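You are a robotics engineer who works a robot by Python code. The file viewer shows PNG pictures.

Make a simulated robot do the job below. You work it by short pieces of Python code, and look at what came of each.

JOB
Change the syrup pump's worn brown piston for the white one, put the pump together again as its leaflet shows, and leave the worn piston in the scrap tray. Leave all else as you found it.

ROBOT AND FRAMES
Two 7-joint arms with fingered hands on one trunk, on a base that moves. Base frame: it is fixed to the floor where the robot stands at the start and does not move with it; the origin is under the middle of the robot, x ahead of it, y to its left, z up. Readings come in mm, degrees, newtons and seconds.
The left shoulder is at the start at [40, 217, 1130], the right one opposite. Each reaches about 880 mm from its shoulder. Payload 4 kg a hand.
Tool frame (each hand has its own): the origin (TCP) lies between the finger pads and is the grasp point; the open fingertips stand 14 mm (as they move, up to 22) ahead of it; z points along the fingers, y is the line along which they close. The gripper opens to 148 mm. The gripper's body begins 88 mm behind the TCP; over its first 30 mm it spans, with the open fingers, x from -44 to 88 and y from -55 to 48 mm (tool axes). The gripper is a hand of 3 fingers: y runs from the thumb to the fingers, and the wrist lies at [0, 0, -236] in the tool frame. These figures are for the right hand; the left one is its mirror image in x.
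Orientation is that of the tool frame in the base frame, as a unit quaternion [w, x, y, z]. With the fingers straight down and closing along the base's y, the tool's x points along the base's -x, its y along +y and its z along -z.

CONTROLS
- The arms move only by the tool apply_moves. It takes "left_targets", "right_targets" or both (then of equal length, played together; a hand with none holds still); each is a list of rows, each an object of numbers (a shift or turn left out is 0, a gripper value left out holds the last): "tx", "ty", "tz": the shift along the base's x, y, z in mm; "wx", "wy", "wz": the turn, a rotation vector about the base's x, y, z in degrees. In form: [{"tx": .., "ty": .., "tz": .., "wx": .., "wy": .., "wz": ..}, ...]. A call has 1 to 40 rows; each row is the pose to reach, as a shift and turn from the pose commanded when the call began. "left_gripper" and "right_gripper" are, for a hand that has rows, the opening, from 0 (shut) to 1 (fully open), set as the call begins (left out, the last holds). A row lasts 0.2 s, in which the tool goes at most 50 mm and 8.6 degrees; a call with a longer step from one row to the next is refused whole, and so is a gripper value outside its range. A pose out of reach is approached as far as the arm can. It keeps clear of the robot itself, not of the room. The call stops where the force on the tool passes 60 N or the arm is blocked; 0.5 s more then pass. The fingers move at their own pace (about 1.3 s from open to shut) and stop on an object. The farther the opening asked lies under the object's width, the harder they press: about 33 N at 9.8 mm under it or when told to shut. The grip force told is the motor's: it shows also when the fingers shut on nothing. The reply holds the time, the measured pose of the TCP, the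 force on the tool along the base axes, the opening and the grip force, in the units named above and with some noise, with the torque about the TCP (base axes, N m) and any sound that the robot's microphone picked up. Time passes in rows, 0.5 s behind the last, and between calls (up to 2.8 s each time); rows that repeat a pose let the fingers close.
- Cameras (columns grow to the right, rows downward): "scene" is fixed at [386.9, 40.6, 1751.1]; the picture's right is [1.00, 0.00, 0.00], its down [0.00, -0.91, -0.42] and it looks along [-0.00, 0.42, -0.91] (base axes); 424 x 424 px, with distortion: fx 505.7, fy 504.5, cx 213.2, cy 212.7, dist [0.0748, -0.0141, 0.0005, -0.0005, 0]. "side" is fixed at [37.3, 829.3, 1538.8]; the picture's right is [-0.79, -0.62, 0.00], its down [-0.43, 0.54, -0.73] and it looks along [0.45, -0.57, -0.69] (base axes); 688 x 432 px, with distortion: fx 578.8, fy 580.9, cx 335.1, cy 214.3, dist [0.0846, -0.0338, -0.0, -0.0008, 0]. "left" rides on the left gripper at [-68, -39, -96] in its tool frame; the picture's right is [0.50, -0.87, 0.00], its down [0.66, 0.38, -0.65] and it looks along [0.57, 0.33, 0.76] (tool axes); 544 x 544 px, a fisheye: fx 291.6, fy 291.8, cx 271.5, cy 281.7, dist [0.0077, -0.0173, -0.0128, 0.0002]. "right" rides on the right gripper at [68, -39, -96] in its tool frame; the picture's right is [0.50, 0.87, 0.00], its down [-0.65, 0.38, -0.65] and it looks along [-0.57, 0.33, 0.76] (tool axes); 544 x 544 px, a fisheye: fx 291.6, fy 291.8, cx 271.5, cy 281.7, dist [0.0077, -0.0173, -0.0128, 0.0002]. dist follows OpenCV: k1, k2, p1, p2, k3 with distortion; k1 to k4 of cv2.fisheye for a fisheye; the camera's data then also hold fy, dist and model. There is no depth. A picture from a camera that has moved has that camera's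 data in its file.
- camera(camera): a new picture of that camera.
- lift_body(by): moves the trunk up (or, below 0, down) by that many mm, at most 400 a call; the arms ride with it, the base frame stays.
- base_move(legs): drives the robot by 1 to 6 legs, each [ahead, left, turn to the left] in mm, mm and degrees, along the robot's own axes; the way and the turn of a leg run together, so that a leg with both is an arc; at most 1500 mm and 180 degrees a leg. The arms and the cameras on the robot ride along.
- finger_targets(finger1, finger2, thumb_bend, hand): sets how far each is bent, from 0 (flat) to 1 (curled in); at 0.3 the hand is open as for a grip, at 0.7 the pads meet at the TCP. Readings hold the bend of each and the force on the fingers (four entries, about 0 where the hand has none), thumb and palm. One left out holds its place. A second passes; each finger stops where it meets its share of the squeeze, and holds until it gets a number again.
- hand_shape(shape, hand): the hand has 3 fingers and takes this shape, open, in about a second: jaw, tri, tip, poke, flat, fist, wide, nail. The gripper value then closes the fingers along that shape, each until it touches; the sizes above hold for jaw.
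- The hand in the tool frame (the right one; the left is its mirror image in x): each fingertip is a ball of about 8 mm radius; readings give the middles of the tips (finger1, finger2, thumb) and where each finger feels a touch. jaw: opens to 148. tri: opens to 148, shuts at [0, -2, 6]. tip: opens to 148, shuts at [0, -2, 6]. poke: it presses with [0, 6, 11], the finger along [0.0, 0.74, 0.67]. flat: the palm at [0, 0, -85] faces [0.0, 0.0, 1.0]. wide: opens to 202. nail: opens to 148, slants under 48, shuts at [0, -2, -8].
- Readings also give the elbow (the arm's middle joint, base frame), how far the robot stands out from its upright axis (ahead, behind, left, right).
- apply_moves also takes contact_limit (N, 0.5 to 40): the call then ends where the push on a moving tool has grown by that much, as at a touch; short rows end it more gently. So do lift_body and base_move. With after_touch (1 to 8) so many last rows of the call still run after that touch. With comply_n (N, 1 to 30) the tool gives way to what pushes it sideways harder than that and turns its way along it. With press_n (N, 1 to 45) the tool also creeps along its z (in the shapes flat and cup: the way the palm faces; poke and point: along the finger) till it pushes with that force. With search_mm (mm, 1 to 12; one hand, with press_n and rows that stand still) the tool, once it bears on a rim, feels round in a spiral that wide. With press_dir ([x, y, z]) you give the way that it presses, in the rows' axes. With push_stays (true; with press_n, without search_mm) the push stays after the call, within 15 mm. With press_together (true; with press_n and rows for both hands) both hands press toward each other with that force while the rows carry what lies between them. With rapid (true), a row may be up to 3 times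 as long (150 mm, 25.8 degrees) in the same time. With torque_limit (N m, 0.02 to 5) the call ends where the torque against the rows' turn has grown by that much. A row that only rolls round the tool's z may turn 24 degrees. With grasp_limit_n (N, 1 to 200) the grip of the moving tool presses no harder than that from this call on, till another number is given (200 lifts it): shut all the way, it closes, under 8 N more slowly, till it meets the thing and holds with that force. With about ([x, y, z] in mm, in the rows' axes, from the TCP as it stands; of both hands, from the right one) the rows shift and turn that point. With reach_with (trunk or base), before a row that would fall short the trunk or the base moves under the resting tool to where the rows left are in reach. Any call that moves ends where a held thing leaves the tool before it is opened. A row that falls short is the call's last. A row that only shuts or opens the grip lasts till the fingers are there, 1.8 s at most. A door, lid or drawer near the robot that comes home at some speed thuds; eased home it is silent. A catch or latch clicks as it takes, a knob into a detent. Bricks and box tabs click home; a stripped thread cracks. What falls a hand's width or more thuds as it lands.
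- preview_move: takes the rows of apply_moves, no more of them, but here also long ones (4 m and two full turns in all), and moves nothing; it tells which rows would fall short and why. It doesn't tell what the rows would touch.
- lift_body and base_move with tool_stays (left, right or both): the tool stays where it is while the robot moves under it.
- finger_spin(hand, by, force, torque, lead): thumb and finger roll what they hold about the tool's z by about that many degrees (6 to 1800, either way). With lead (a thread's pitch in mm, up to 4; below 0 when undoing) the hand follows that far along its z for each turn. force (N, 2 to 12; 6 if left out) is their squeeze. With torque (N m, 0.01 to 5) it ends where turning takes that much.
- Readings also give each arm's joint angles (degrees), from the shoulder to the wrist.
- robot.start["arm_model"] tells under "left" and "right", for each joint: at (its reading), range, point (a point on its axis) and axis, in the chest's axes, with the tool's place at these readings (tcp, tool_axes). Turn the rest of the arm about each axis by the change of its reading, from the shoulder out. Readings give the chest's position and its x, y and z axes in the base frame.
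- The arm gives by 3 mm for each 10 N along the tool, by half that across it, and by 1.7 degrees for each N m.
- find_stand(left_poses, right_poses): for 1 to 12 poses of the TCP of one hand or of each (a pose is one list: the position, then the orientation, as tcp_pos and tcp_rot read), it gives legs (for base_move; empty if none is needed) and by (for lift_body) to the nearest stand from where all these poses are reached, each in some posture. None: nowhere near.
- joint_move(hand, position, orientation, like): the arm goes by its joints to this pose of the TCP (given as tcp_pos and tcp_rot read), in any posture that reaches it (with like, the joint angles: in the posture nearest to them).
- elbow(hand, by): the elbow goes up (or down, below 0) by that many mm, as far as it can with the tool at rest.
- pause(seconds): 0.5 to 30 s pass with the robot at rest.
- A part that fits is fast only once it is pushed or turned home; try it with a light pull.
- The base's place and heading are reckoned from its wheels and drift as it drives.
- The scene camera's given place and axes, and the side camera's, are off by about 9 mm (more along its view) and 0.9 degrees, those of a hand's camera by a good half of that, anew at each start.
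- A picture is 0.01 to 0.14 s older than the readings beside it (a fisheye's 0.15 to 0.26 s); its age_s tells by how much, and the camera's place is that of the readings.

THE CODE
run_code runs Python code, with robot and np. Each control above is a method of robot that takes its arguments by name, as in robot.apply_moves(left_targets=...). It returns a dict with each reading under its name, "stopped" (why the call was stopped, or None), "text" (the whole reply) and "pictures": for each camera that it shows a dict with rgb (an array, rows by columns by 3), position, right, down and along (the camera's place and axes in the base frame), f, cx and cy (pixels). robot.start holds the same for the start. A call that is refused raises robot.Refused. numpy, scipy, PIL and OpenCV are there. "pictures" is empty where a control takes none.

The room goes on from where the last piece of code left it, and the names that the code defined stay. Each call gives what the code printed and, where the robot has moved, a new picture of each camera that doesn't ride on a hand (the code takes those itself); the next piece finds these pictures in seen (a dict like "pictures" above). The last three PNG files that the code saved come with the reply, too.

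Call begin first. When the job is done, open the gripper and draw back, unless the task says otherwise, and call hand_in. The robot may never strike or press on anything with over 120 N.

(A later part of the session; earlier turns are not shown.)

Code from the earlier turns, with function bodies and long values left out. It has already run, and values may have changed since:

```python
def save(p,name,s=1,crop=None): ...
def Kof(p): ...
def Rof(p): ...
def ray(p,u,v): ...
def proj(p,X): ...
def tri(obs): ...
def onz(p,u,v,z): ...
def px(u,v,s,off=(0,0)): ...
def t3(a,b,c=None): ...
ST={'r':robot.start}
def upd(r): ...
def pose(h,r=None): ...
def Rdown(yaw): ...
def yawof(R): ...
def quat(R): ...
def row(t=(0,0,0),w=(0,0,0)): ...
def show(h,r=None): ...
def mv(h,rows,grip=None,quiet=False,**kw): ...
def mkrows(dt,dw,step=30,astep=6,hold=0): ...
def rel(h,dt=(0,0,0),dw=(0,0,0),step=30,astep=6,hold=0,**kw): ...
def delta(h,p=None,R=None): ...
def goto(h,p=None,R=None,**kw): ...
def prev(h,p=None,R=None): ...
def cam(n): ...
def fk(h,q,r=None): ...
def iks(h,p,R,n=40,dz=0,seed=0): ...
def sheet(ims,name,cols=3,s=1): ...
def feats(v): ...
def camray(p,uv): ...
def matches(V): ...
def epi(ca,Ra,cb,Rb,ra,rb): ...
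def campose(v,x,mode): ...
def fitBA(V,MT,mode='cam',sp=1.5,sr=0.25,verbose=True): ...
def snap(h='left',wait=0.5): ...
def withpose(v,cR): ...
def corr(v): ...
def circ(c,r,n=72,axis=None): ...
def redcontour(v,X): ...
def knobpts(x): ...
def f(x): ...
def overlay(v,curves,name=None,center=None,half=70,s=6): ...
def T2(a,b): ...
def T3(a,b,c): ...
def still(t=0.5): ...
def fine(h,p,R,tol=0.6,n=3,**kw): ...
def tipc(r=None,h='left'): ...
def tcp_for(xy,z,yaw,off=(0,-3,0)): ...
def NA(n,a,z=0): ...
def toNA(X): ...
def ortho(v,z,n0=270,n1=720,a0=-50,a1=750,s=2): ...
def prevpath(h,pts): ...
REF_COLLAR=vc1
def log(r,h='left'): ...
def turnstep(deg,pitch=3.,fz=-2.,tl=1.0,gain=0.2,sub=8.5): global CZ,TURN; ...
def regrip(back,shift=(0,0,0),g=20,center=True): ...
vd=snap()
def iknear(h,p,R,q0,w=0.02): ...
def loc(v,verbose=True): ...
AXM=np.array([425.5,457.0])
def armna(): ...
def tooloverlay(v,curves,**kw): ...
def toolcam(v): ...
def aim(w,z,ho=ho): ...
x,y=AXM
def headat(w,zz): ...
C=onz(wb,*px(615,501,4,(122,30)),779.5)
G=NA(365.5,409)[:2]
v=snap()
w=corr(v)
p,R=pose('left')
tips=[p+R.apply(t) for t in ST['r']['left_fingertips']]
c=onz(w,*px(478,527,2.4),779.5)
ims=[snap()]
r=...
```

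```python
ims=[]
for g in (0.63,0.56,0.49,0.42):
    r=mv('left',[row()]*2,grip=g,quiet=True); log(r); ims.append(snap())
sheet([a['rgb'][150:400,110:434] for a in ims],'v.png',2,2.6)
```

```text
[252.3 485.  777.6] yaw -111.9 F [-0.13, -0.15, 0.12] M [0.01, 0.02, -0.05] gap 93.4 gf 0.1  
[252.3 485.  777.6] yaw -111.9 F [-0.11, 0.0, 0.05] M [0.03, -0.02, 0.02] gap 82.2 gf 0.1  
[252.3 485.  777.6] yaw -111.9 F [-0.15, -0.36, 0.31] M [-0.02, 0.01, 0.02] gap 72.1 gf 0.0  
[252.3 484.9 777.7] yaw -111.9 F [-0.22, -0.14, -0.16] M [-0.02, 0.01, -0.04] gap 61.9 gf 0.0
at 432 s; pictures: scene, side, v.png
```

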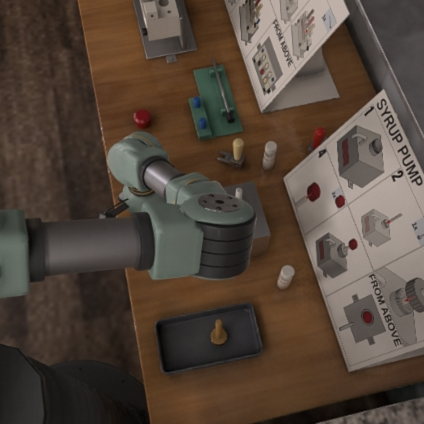

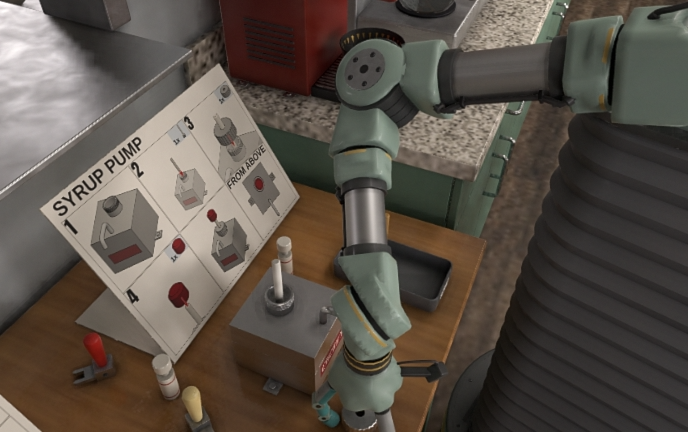

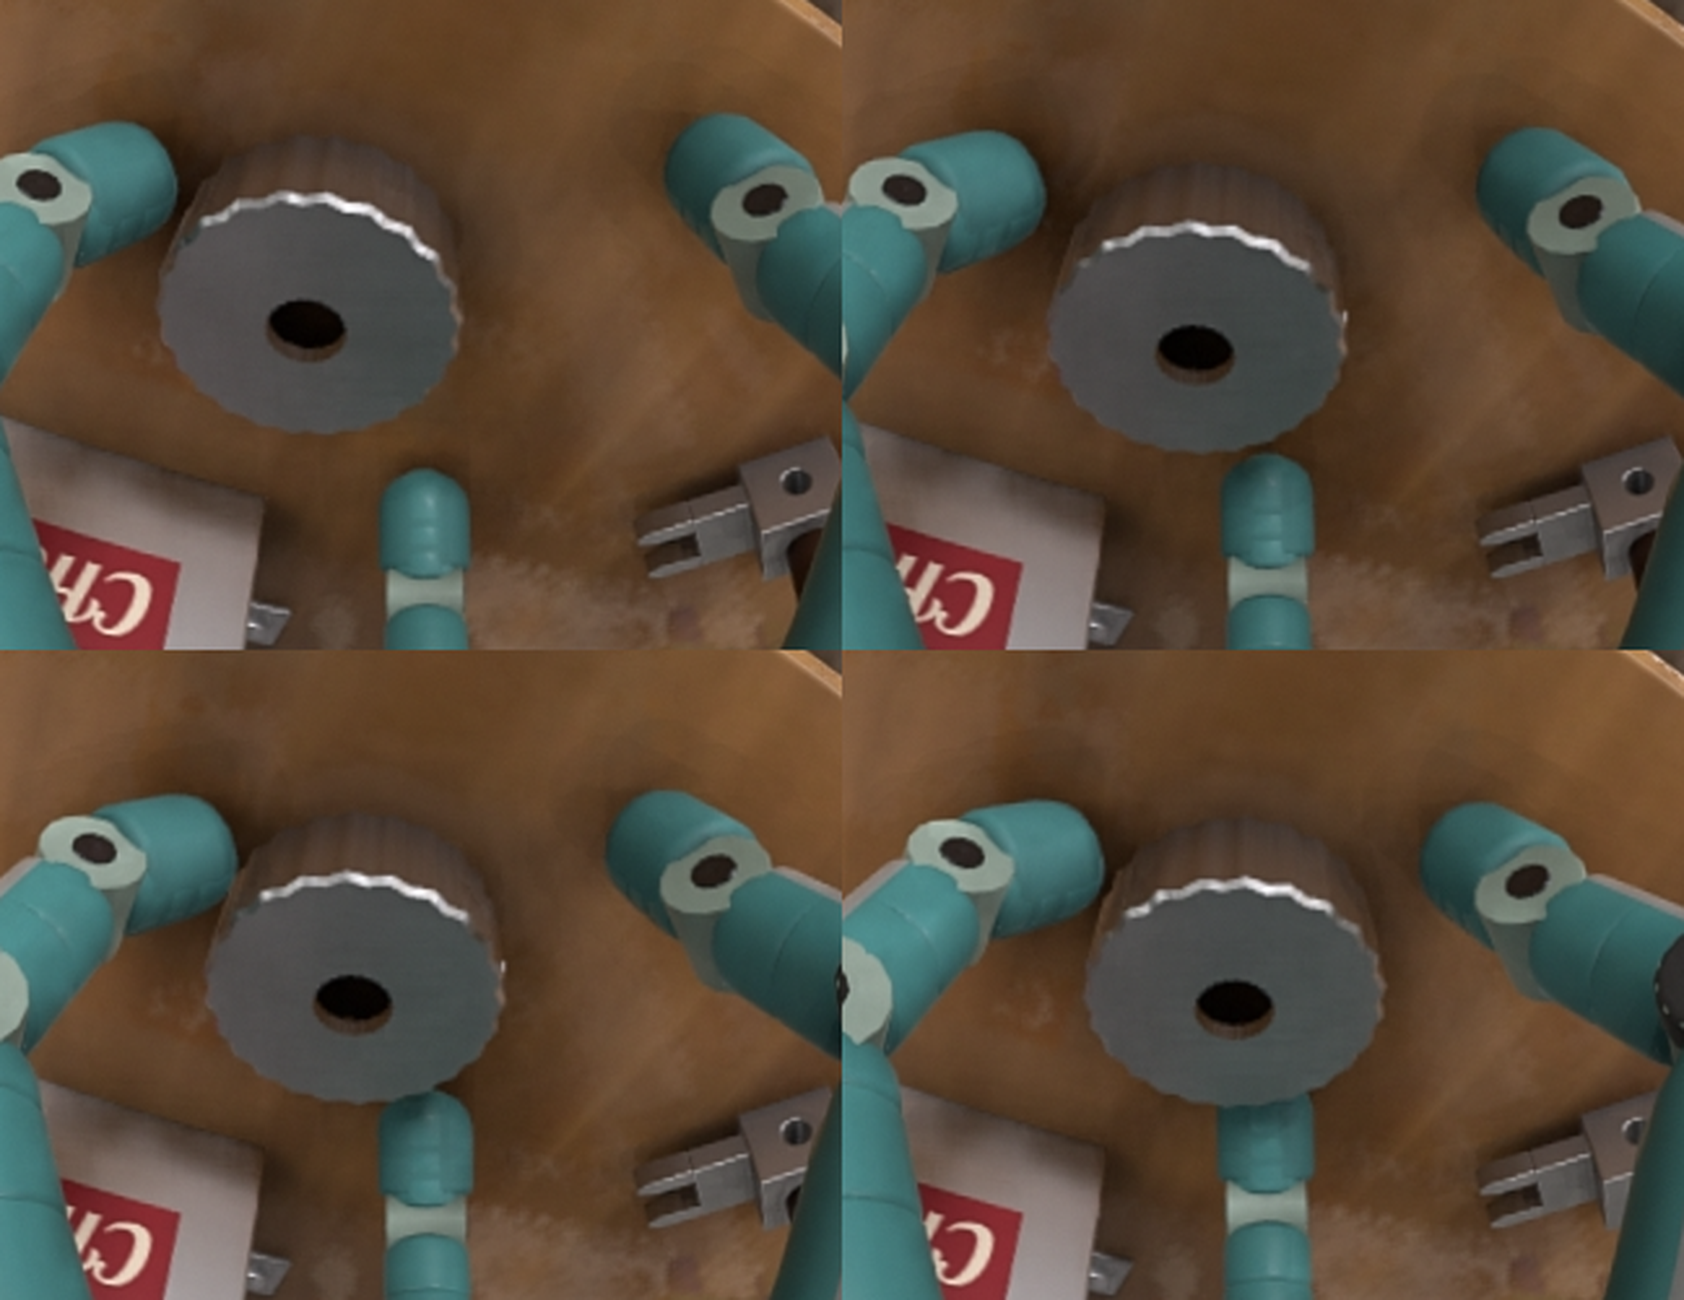

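```python
r=rel('left',(0,0,-3),step=1,hold=1,quiet=True,contact_limit=2); log(r)
r=mv('left',[row()]*2,grip=0.37,quiet=True)
r=mv('left',[row()],grip=0.0,grasp_limit_n=4,quiet=True); log(r)
r=mv('left',[row()],grip=0.38,quiet=True)
r=mv('left',[row()],grip=0.0,grasp_limit_n=6,quiet=True); log(r)
r=mv('left',[row()]*3,grip=0.0,grasp_limit_n=20,quiet=True); log(r); print(r['left_finger forces'],r.get('left_touch'),tipc())
r=rel('left',NA(-3,5,12),step=3,quiet=True,hold=2); log(r)
r=rel('left',NA(-10,15,20),step=8,quiet=True,hold=2); log(r)
v=snap()
sheet([tooloverlay(a,[circ((0,0,-5),25.5),circ((0,0,-5),6.8),circ((0,0,17),25.5)],center=(0,0,3),half=80,s=5) for a in (v,vd)],'v.png',2)
```

```text
[251.3 485.4 775.5] yaw -111.9 F [0.0, 0.1, -0.2] M [-0.03, -0.02, -0.05] gap 61.8 gf 0.2 stopped in row 4 (left hand): the force on the tool changed by as much as was asked; the c 
[251.2 485.4 775.5] yaw -111.9 F [-0.21, -0.13, 0.85] M [0.02, -0.05, 0.0] gap 44.0 gf 3.4  
[251.3 485.4 775.3] yaw -111.9 F [-0.05, 0.46, 0.43] M [0.0, -0.04, -0.06] gap 44.4 gf 6.1  
[252.6 483.8 775.5] yaw -111.9 F [0.05, -0.06, 0.16] M [0.0, 0.02, -0.02] gap 45.3 gf 20.4  
[18.0, 18.5, 0.0, 0.0, 18.3, 0.0] [[-23.7, 14.9, 4.8], [22.5, 13.0, 6.3], [-0.4, -22.8, 5.3]] (array([-0.4,  1.6,  5.3]), 29.9, array([253.9, 482.9, 770.2]))
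[248.7 489.1 787.5] yaw -111.9 F [-0.15, -0.24, -1.79] M [0.0, 0.02, -0.02] gap 45.3 gf 19.9  
[236.1 502.7 808.4] yaw -111.8 F [0.04, 0.12, -0.96] M [0.01, -0.01, -0.03] gap 45.3 gf 20.4
at 442 s; pictures: scene, side, v.png
```

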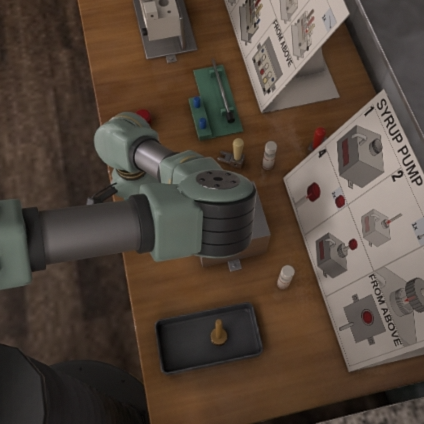

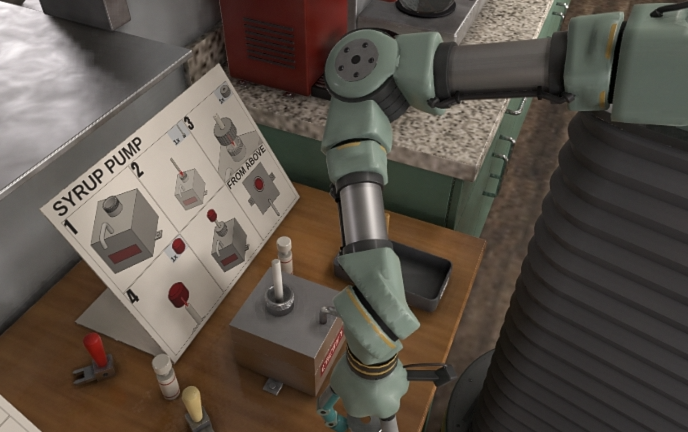

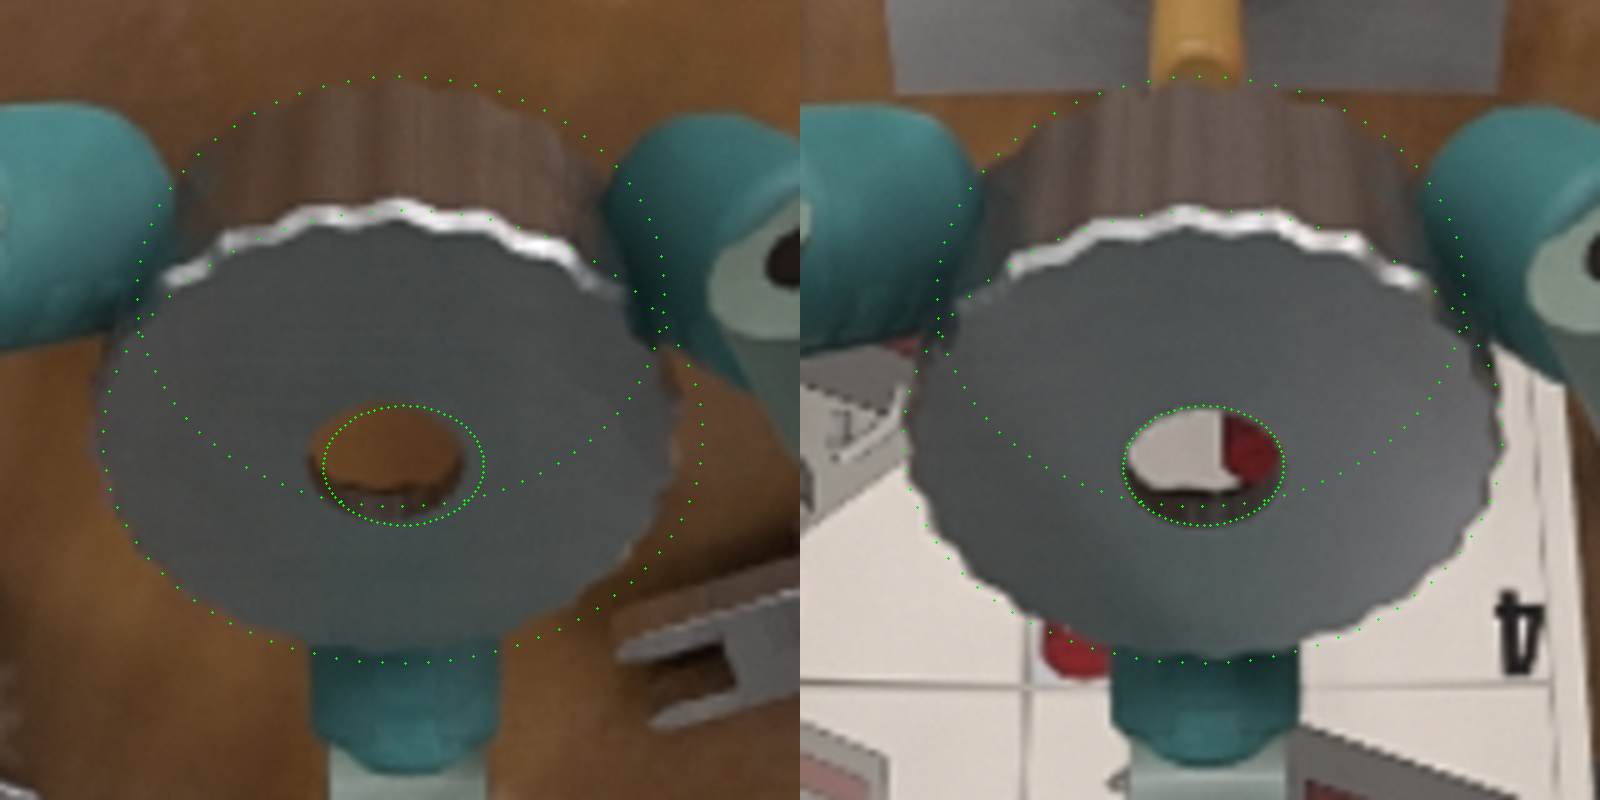

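```python
tc=toolcam(v); co=np.array(onz(tc,*(proj(tc,(0,0,-5))+np.array([-18/5,-7/5])),-4.4)); print(co)
r=rel('left',(0,0,200),step=20,quiet=True,hold=1); log(r)
r=goto('left',np.r_[AXM,1010],Rdown(-136),step=20,quiet=True,hold=1); log(r); print(r['left_joint angles'])
def aimc(w,z,off): return np.r_[AXM,z]-w['mR'].apply(off)*[1,1,0]-w['mtcp']
w=loc(snap()); d=aimc(w,980,co); print(d)
r=rel('left',d,step=6,quiet=True,hold=2); log(r)
w=loc(snap()); print(aimc(w,980,co))
overlay(w,[circ((x,y,882),16.5),circ((x,y,954),4.5),circ(w['mtcp']+w['mR'].apply(co),6.8)],'v.png',center=(x,y,945),half=90,s=5)
save(cam('side'),'side.png',8,(220,200,340,340))
prevpath('left',[(np.r_[AXM,885],Rdown(-136)),(np.r_[AXM,885],Rdown(-16))])
prevpath('left',[(np.r_[AXM,885],Rdown(-136)),(np.r_[AXM,885],Rdown(-226))])
```

```text
[-1.   1.2 -4.4]
[ 234.   501.3 1006.1] yaw -111.9 F [0.0, -0.6, -1.0] M [-0.01, 0.01, 0.0] gap 45.0 gf 19.9  
[ 424.4  455.  1008.7] yaw -136.0 F [-0.3, 0.2, -1.2] M [0.01, -0.02, 0.02] gap 45.0 gf 20.0  
[103.5, -8.2, 111.4, 103.7, 58.1, 80.7, 19.4]
loc n 163 / 252 tcp [ 425.3  455.4 1011.1] read [ 424.4  454.9 1008.9] diff [0.9 0.5 2.2] z [-0.     0.001 -1.   ] yaw -135.9
[  0.04359336   3.12697896 -31.14132451]
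[426.3 459.1 980.8] yaw -136.0 F [-0.03, 0.32, -1.67] M [0.01, 0.02, 0.05] gap 45.4 gf 20.0  
loc n 141 / 210 tcp [426.8 459.8 982.3] read [426.3 459.1 981.3] diff [0.5 0.7 1. ] z [-0.001  0.001 -1.   ] yaw -135.9
[-1.46855211 -1.23143093 -2.33281349]
every row is in reach
left fingertips at the last pose, as now bent (base frame): [[456.0, 466.0, 879.0], [405.0, 480.0, 878.0], [418.0, 431.0, 879.0]]
every row is in reach
left fingertips at the last pose, as now bent (base frame): [[396.0, 466.0, 879.0], [432.0, 428.0, 878.0], [446.0, 477.0, 879.0]]
at 450 s; pictures: scene, side, v.png, side.png
```

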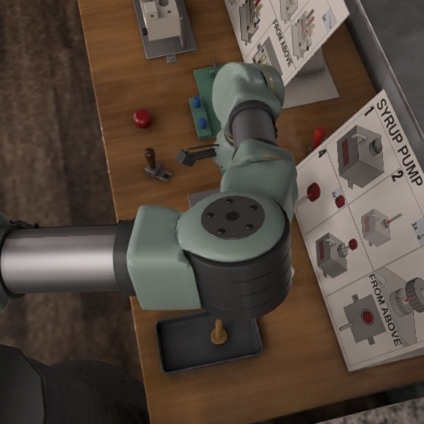

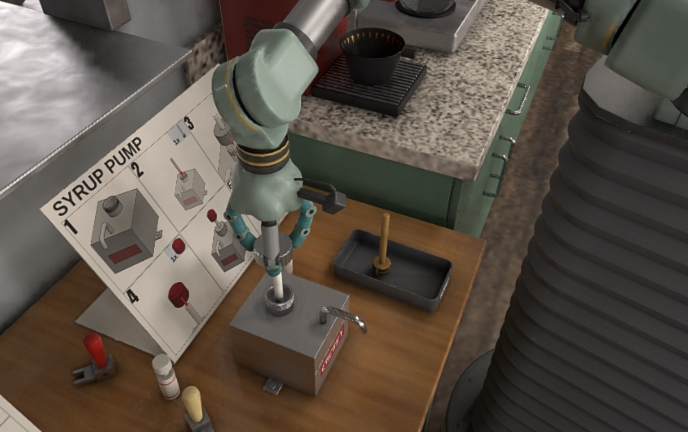

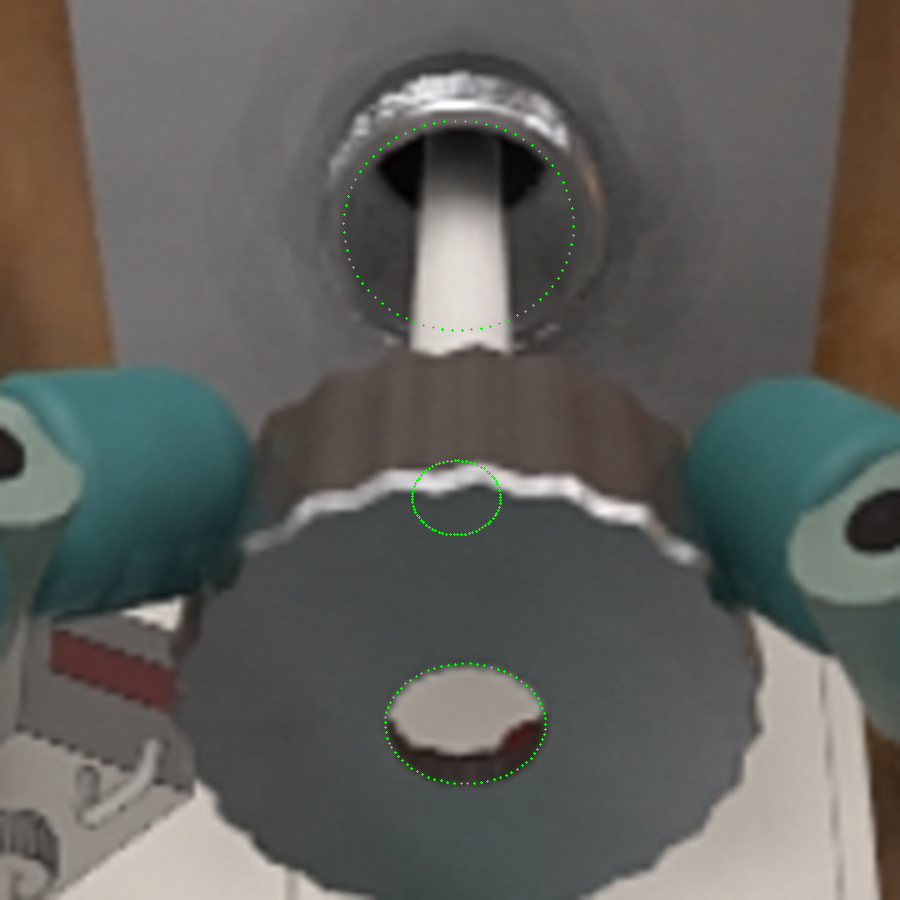

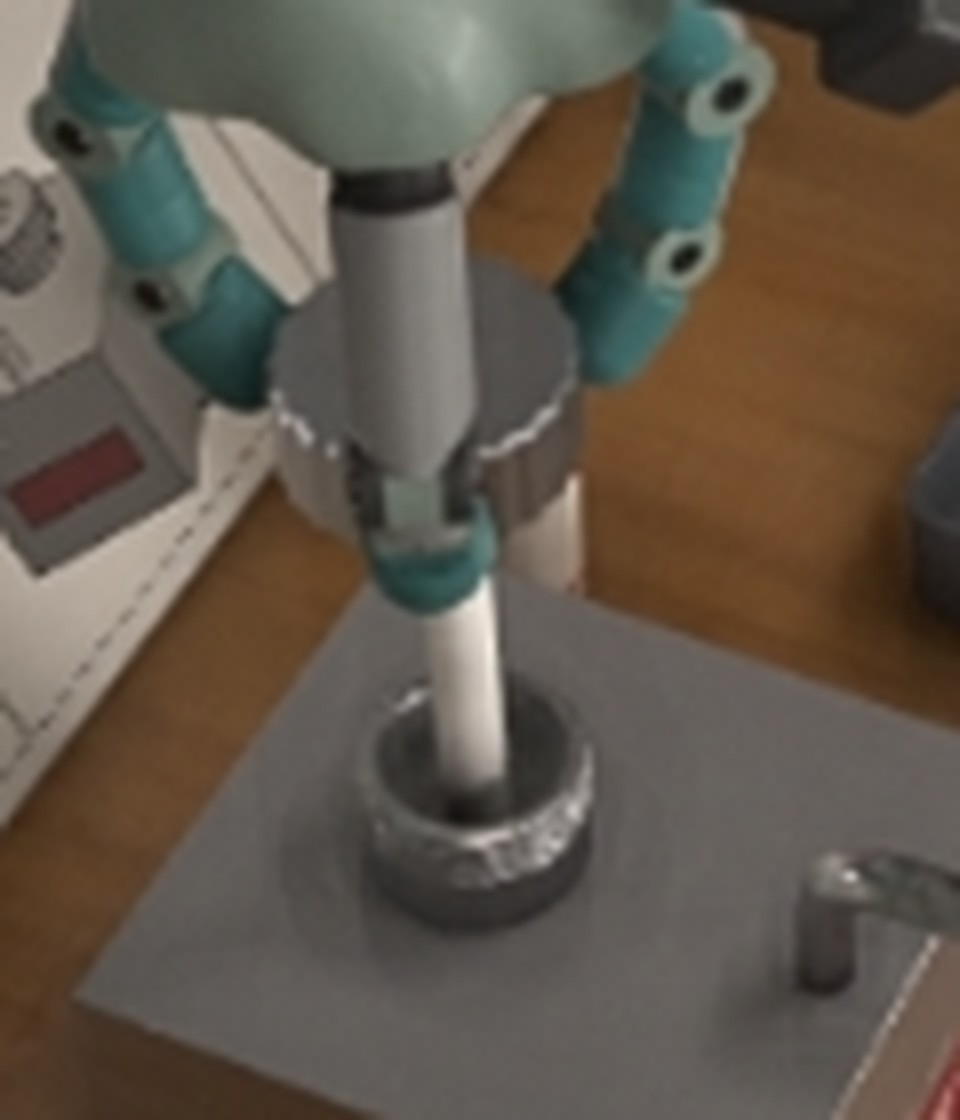

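```python
AXM=np.array([425.8,457.5]); x,y=AXM
r=rel('left',aimc(w,958,co),step=3,quiet=True,hold=2,contact_limit=2.5); log(r)
w=loc(snap()); print(aimc(w,958,co))
overlay(w,[circ((x,y,883),16.5),circ((x,y,954),4.5),circ(w['mtcp']+w['mR'].apply(co),6.8)],'v.png',center=(x,y,940),half=80,s=6)
```

```text
[425.  460.1 956.2] yaw -136.0 F [0.01, 0.2, -0.97] M [-0.02, 0.01, 0.01] gap 44.9 gf 20.1  
loc n 107 / 191 tcp [425.6 460.2 957.7] read [424.9 460.1 956.2] diff [0.7 0.1 1.5] z [-0.002  0.001 -1.   ] yaw -135.9
[ 0.0333258  -1.10072515  0.33657527]
at 453 s; pictures: scene, side, v.png
```

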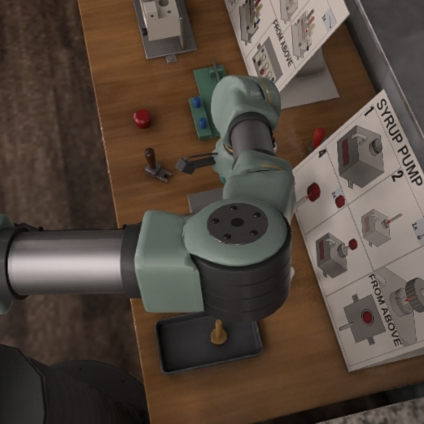

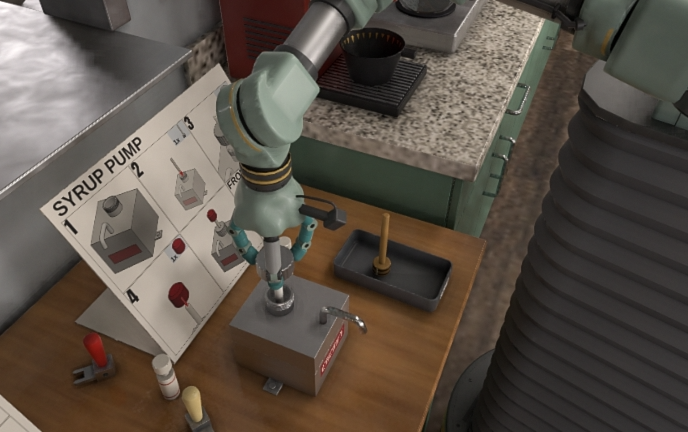

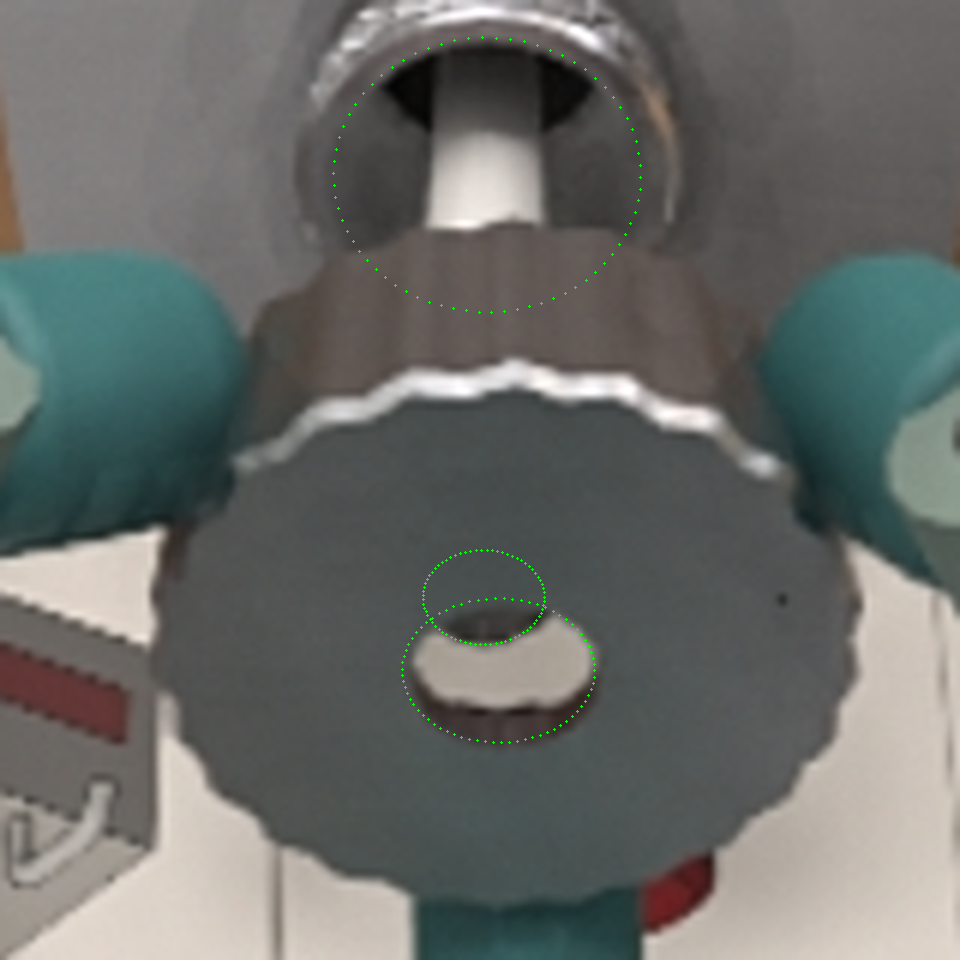

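```python
r=mv('left',[row((0,-1.1,0))]+[row((0,-1.1,-1.0*i)) for i in range(1,18)],quiet=True,contact_limit=2.5); log(r)
w=loc(snap()); ims=[w]; print(aimc(w,940,co))
if not r['stopped']:
    r=rel('left',aimc(w,905,co),step=3,quiet=True,hold=2,contact_limit=3); log(r)
    w=loc(snap()); ims.append(w); print(aimc(w,905,co))
sheet([a['rgb'][110:410,122:422] for a in ims],'v.png',2,3)
```

```text
[426.7 457.3 940.3] yaw -136.0 F [0.0, 0.0, -0.9] M [0.01, 0.0, -0.02] gap 44.9 gf 19.5  
loc n 76 / 167 tcp [426.  457.7 941.1] read [426.5 457.3 940.3] diff [-0.5  0.4  0.8] z [ 0.     0.002 -1.   ] yaw -135.9
[-0.32705583  1.39071693 -1.13233121]
[426.2 459.1 904.2] yaw -136.0 F [-0.19, -0.2, -1.29] M [-0.01, 0.03, 0.0] gap 45.2 gf 20.4  
loc n 45 / 120 tcp [425.3 459.3 904. ] read [426.2 459.2 904.1] diff [-0.9  0.1 -0.1] z [ 0.004  0.002 -1.   ] yaw -135.8
[ 0.44518317 -0.27970359  0.96227202]
at 461 s; pictures: scene, side, v.png
```

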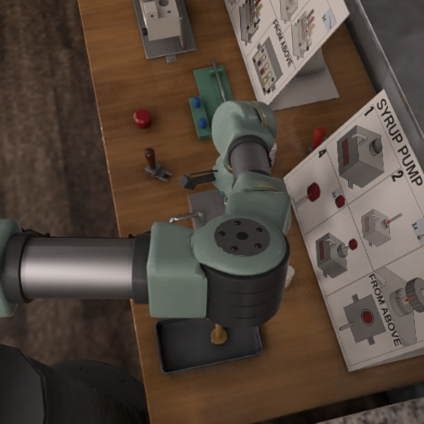

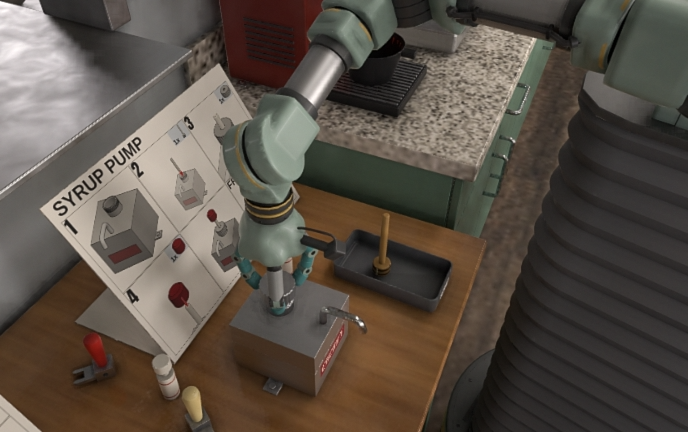

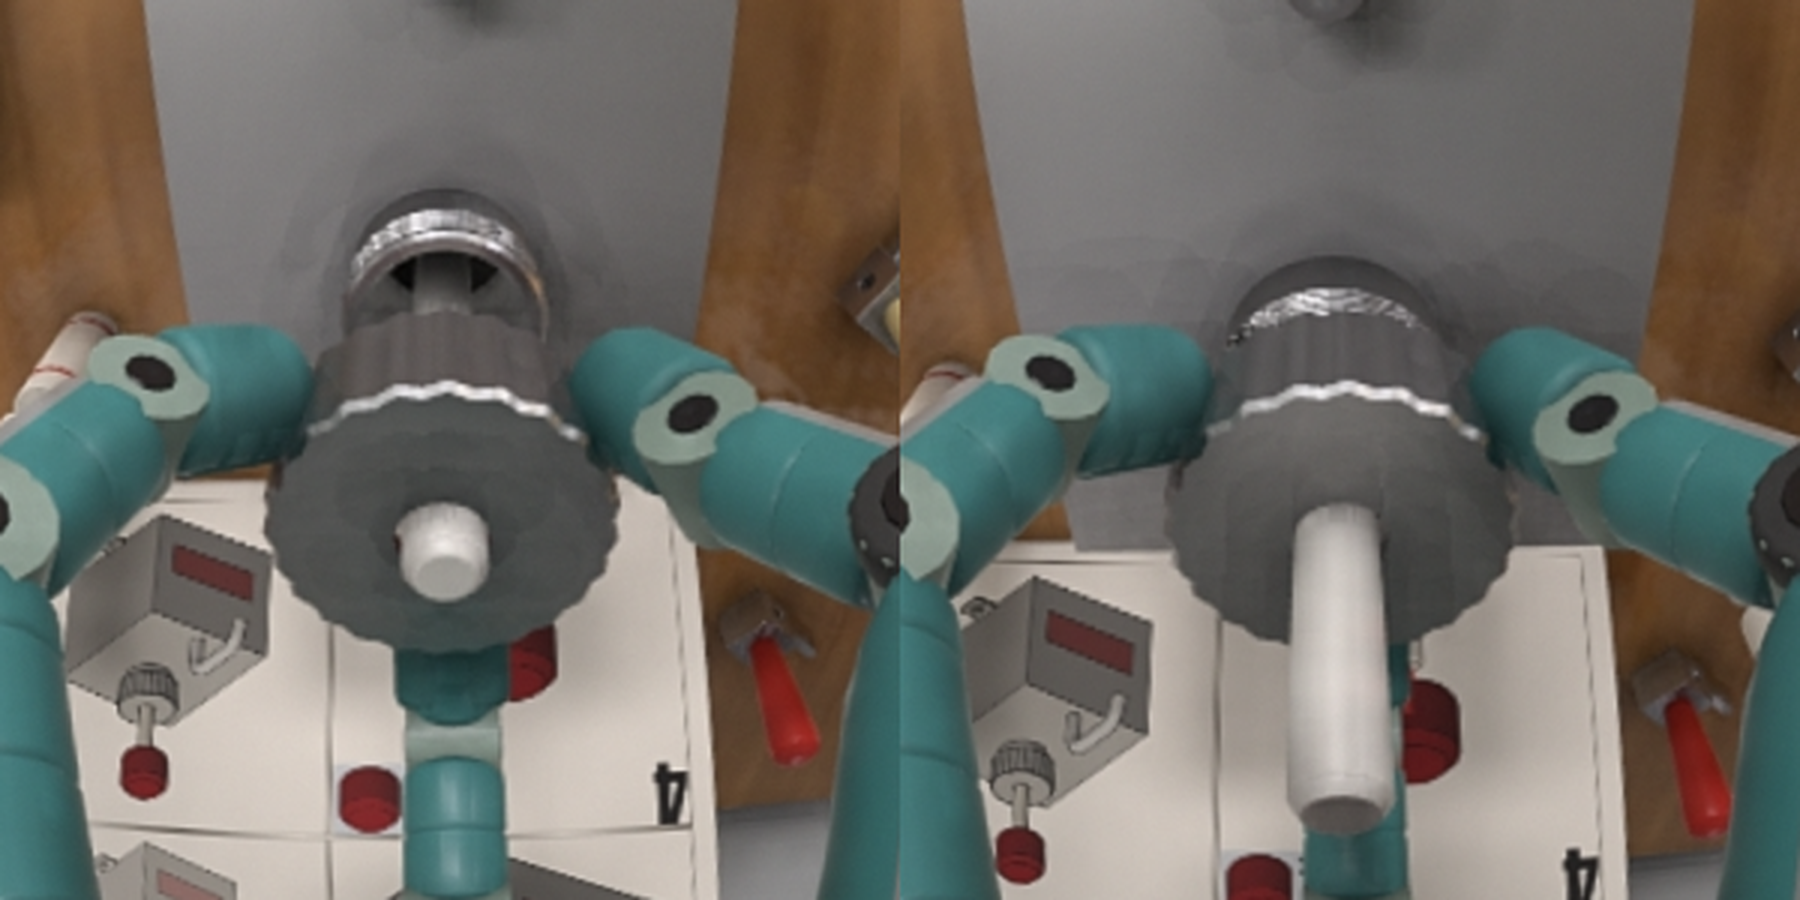

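```python
r=rel('left',(0.0,-0.7,-20),step=0.8,quiet=True,contact_limit=3); log(r)
r=still(1); log(r)
v=snap(); w=loc(v)
sheet([a['rgb'][110:410,122:422] for a in (v,REF_COLLAR)],'v.png',2,3)
save(cam('side'),'side.png',8,(220,230,340,350))
```

```text
[424.5 457.3 890.5] yaw -136.0 F [-1.7, -1.3, -1.5] M [0.03, 0.01, -0.01] gap 45.2 gf 19.8 stopped in row 20 (left hand): the force on the tool changed by as much as was asked; the  
[424.5 457.4 890.4] yaw -136.0 F [-1.34, -1.86, -0.88] M [0.03, 0.02, 0.07] gap 45.2 gf 19.8  
loc n 43 / 117 tcp [425.1 458.2 892.3] read [424.5 457.4 890.4] diff [0.6 0.8 1.9] z [-0.005  0.001 -1.   ] yaw -135.8
at 467 s; pictures: scene, side, v.png, side.png
```

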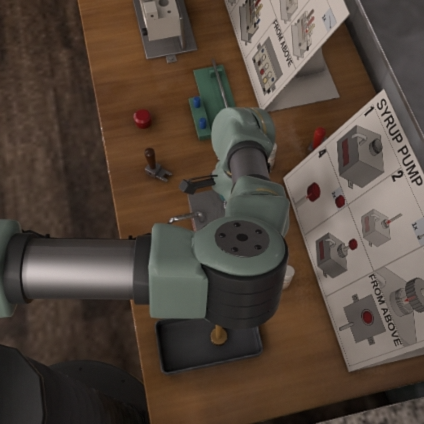

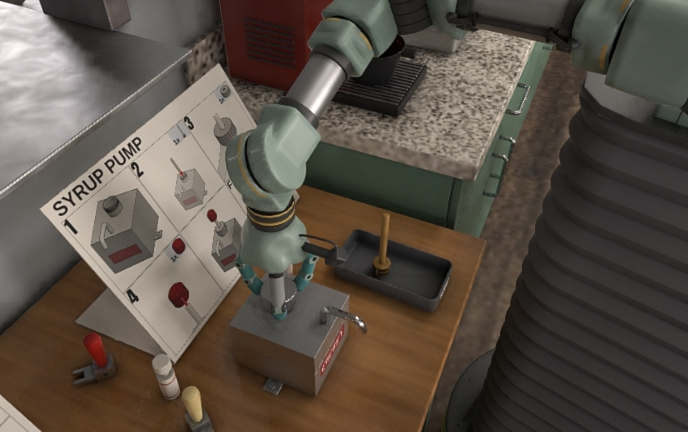

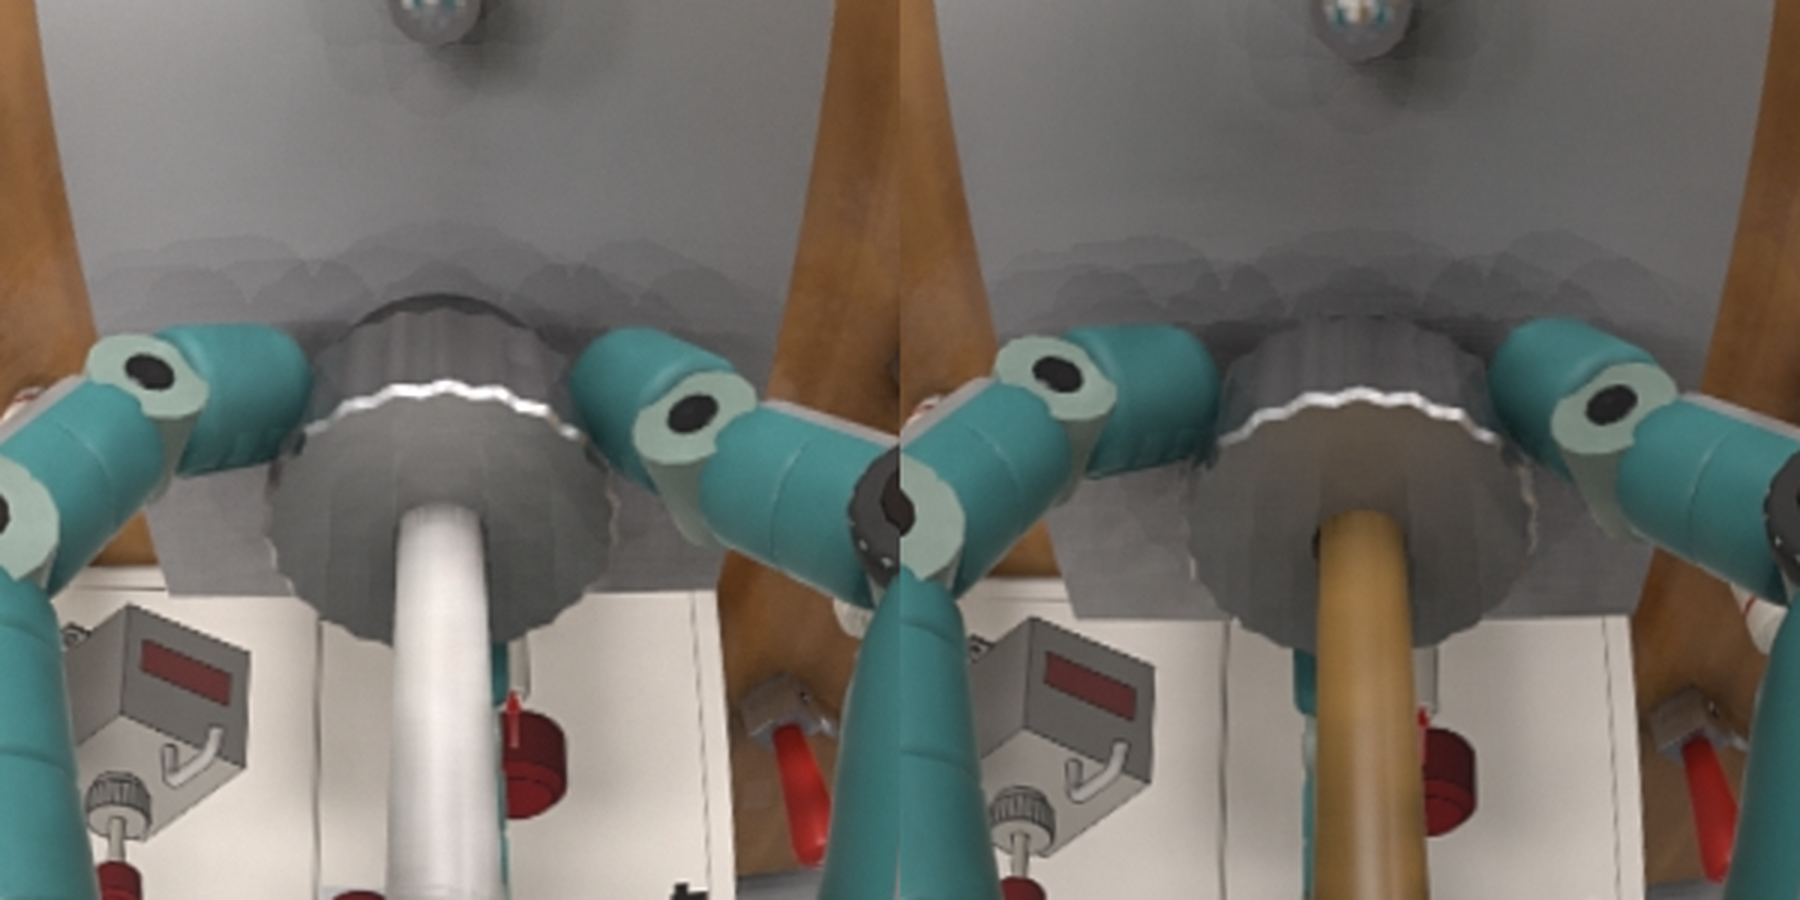

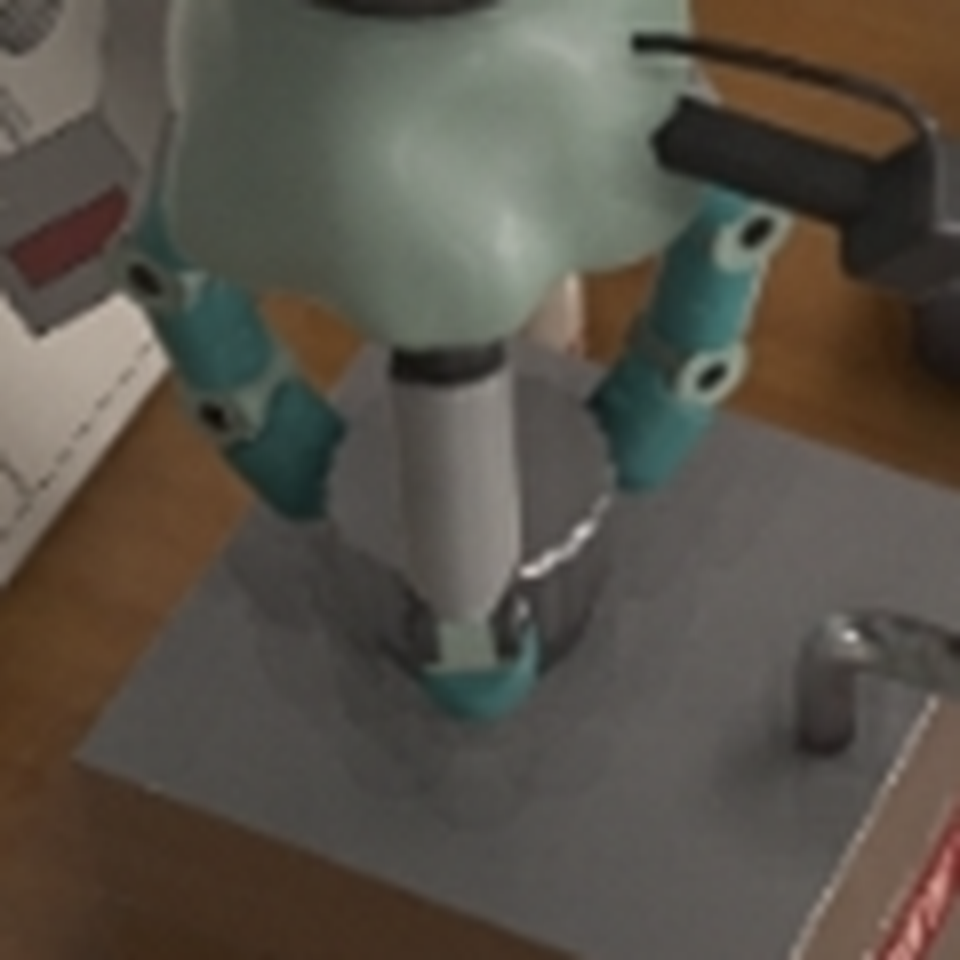

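```python
r=mv('left',[row((-0.3,-0.4,-0.8))]*3,quiet=True); log(r)
r=regrip(120,(0.0,-1.2,-0.5)); print(r['left_joint angles'],r['left_elbow'])
s0=snap()
TURN=0.;CZ=0.
for i in range(6):
    r=turnstep(-30,pitch=2,fz=3.0,tl=0.3)
    if r['stopped']: break
s1=snap()
sheet([a['rgb'][110:410,122:422] for a in (s0,s1)],'v.png',2,3)
```

```text
[424.5 457.4 890.4] yaw -136.0 F [-1.13, -2.36, -0.04] M [-0.04, 0.02, 0.03] gap 45.2 gf 19.9  
[423.9 456.7 889.5] yaw -15.7 F [-0.1, -0.2, 0.2] M [0.0, -0.01, -0.04] gap 64.5 gf 0.1  
centre (array([-2. , -0.5,  5.8]), 30.9, array([425.9, 456.7, 883.8])) [-0.14, 0.04, 0.07]
centre (array([0.7, 0.7, 5.6]), 30.5, array([426.7, 457.1, 883.1])) [-0.27, -0.16, 0.0]
[426.6 455.8 887.9] yaw -15.9 F [-0.63, -0.09, -0.09] M [-0.08, 0.05, 0.0] gap 46.0 gf 20.3  
[80.1, -9.1, 105.5, 96.8, 76.1, 88.7, 137.1] [397.9, 191.0, 1208.3]
T-30 cz-0.9 [426.6 455.5 887.7] yaw -46.2 F [-1.7, -0.4, 0.2] M [-0.02, 0.06, 0.04] gap 46.0 gf 19.9  
T-60 cz-1.6 [426.2 455.5 887.4] yaw -75.9 F [-1.9, -0.7, 1.0] M [0.0, 0.09, 0.06] gap 46.0 gf 20.2  
T-90 cz-2.2 [424.5 455.7 888. ] yaw -106.1 F [-3.2, -0.2, -0.3] M [0.0, 0.07, 0.0] gap 46.0 gf 20.2  
T-120 cz-2.8 [424.5 455.9 887.6] yaw -136.0 F [-4.3, 1.8, 2.9] M [0.08, 0.08, 0.06] gap 46.1 gf 19.7  
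T-150 cz-2.9 [424.  456.1 887.5] yaw -165.8 F [-0.2, 2.3, 2.6] M [0.05, -0.01, 0.05] gap 46.2 gf 20.0  
T-180 cz-3.1 [424.5 456.7 886.8] yaw 164.1 F [1.5, 1.8, 1.2] M [0.07, -0.06, 0.02] gap 46.2 gf 20.0
at 489 s; pictures: scene, side, v.png
```

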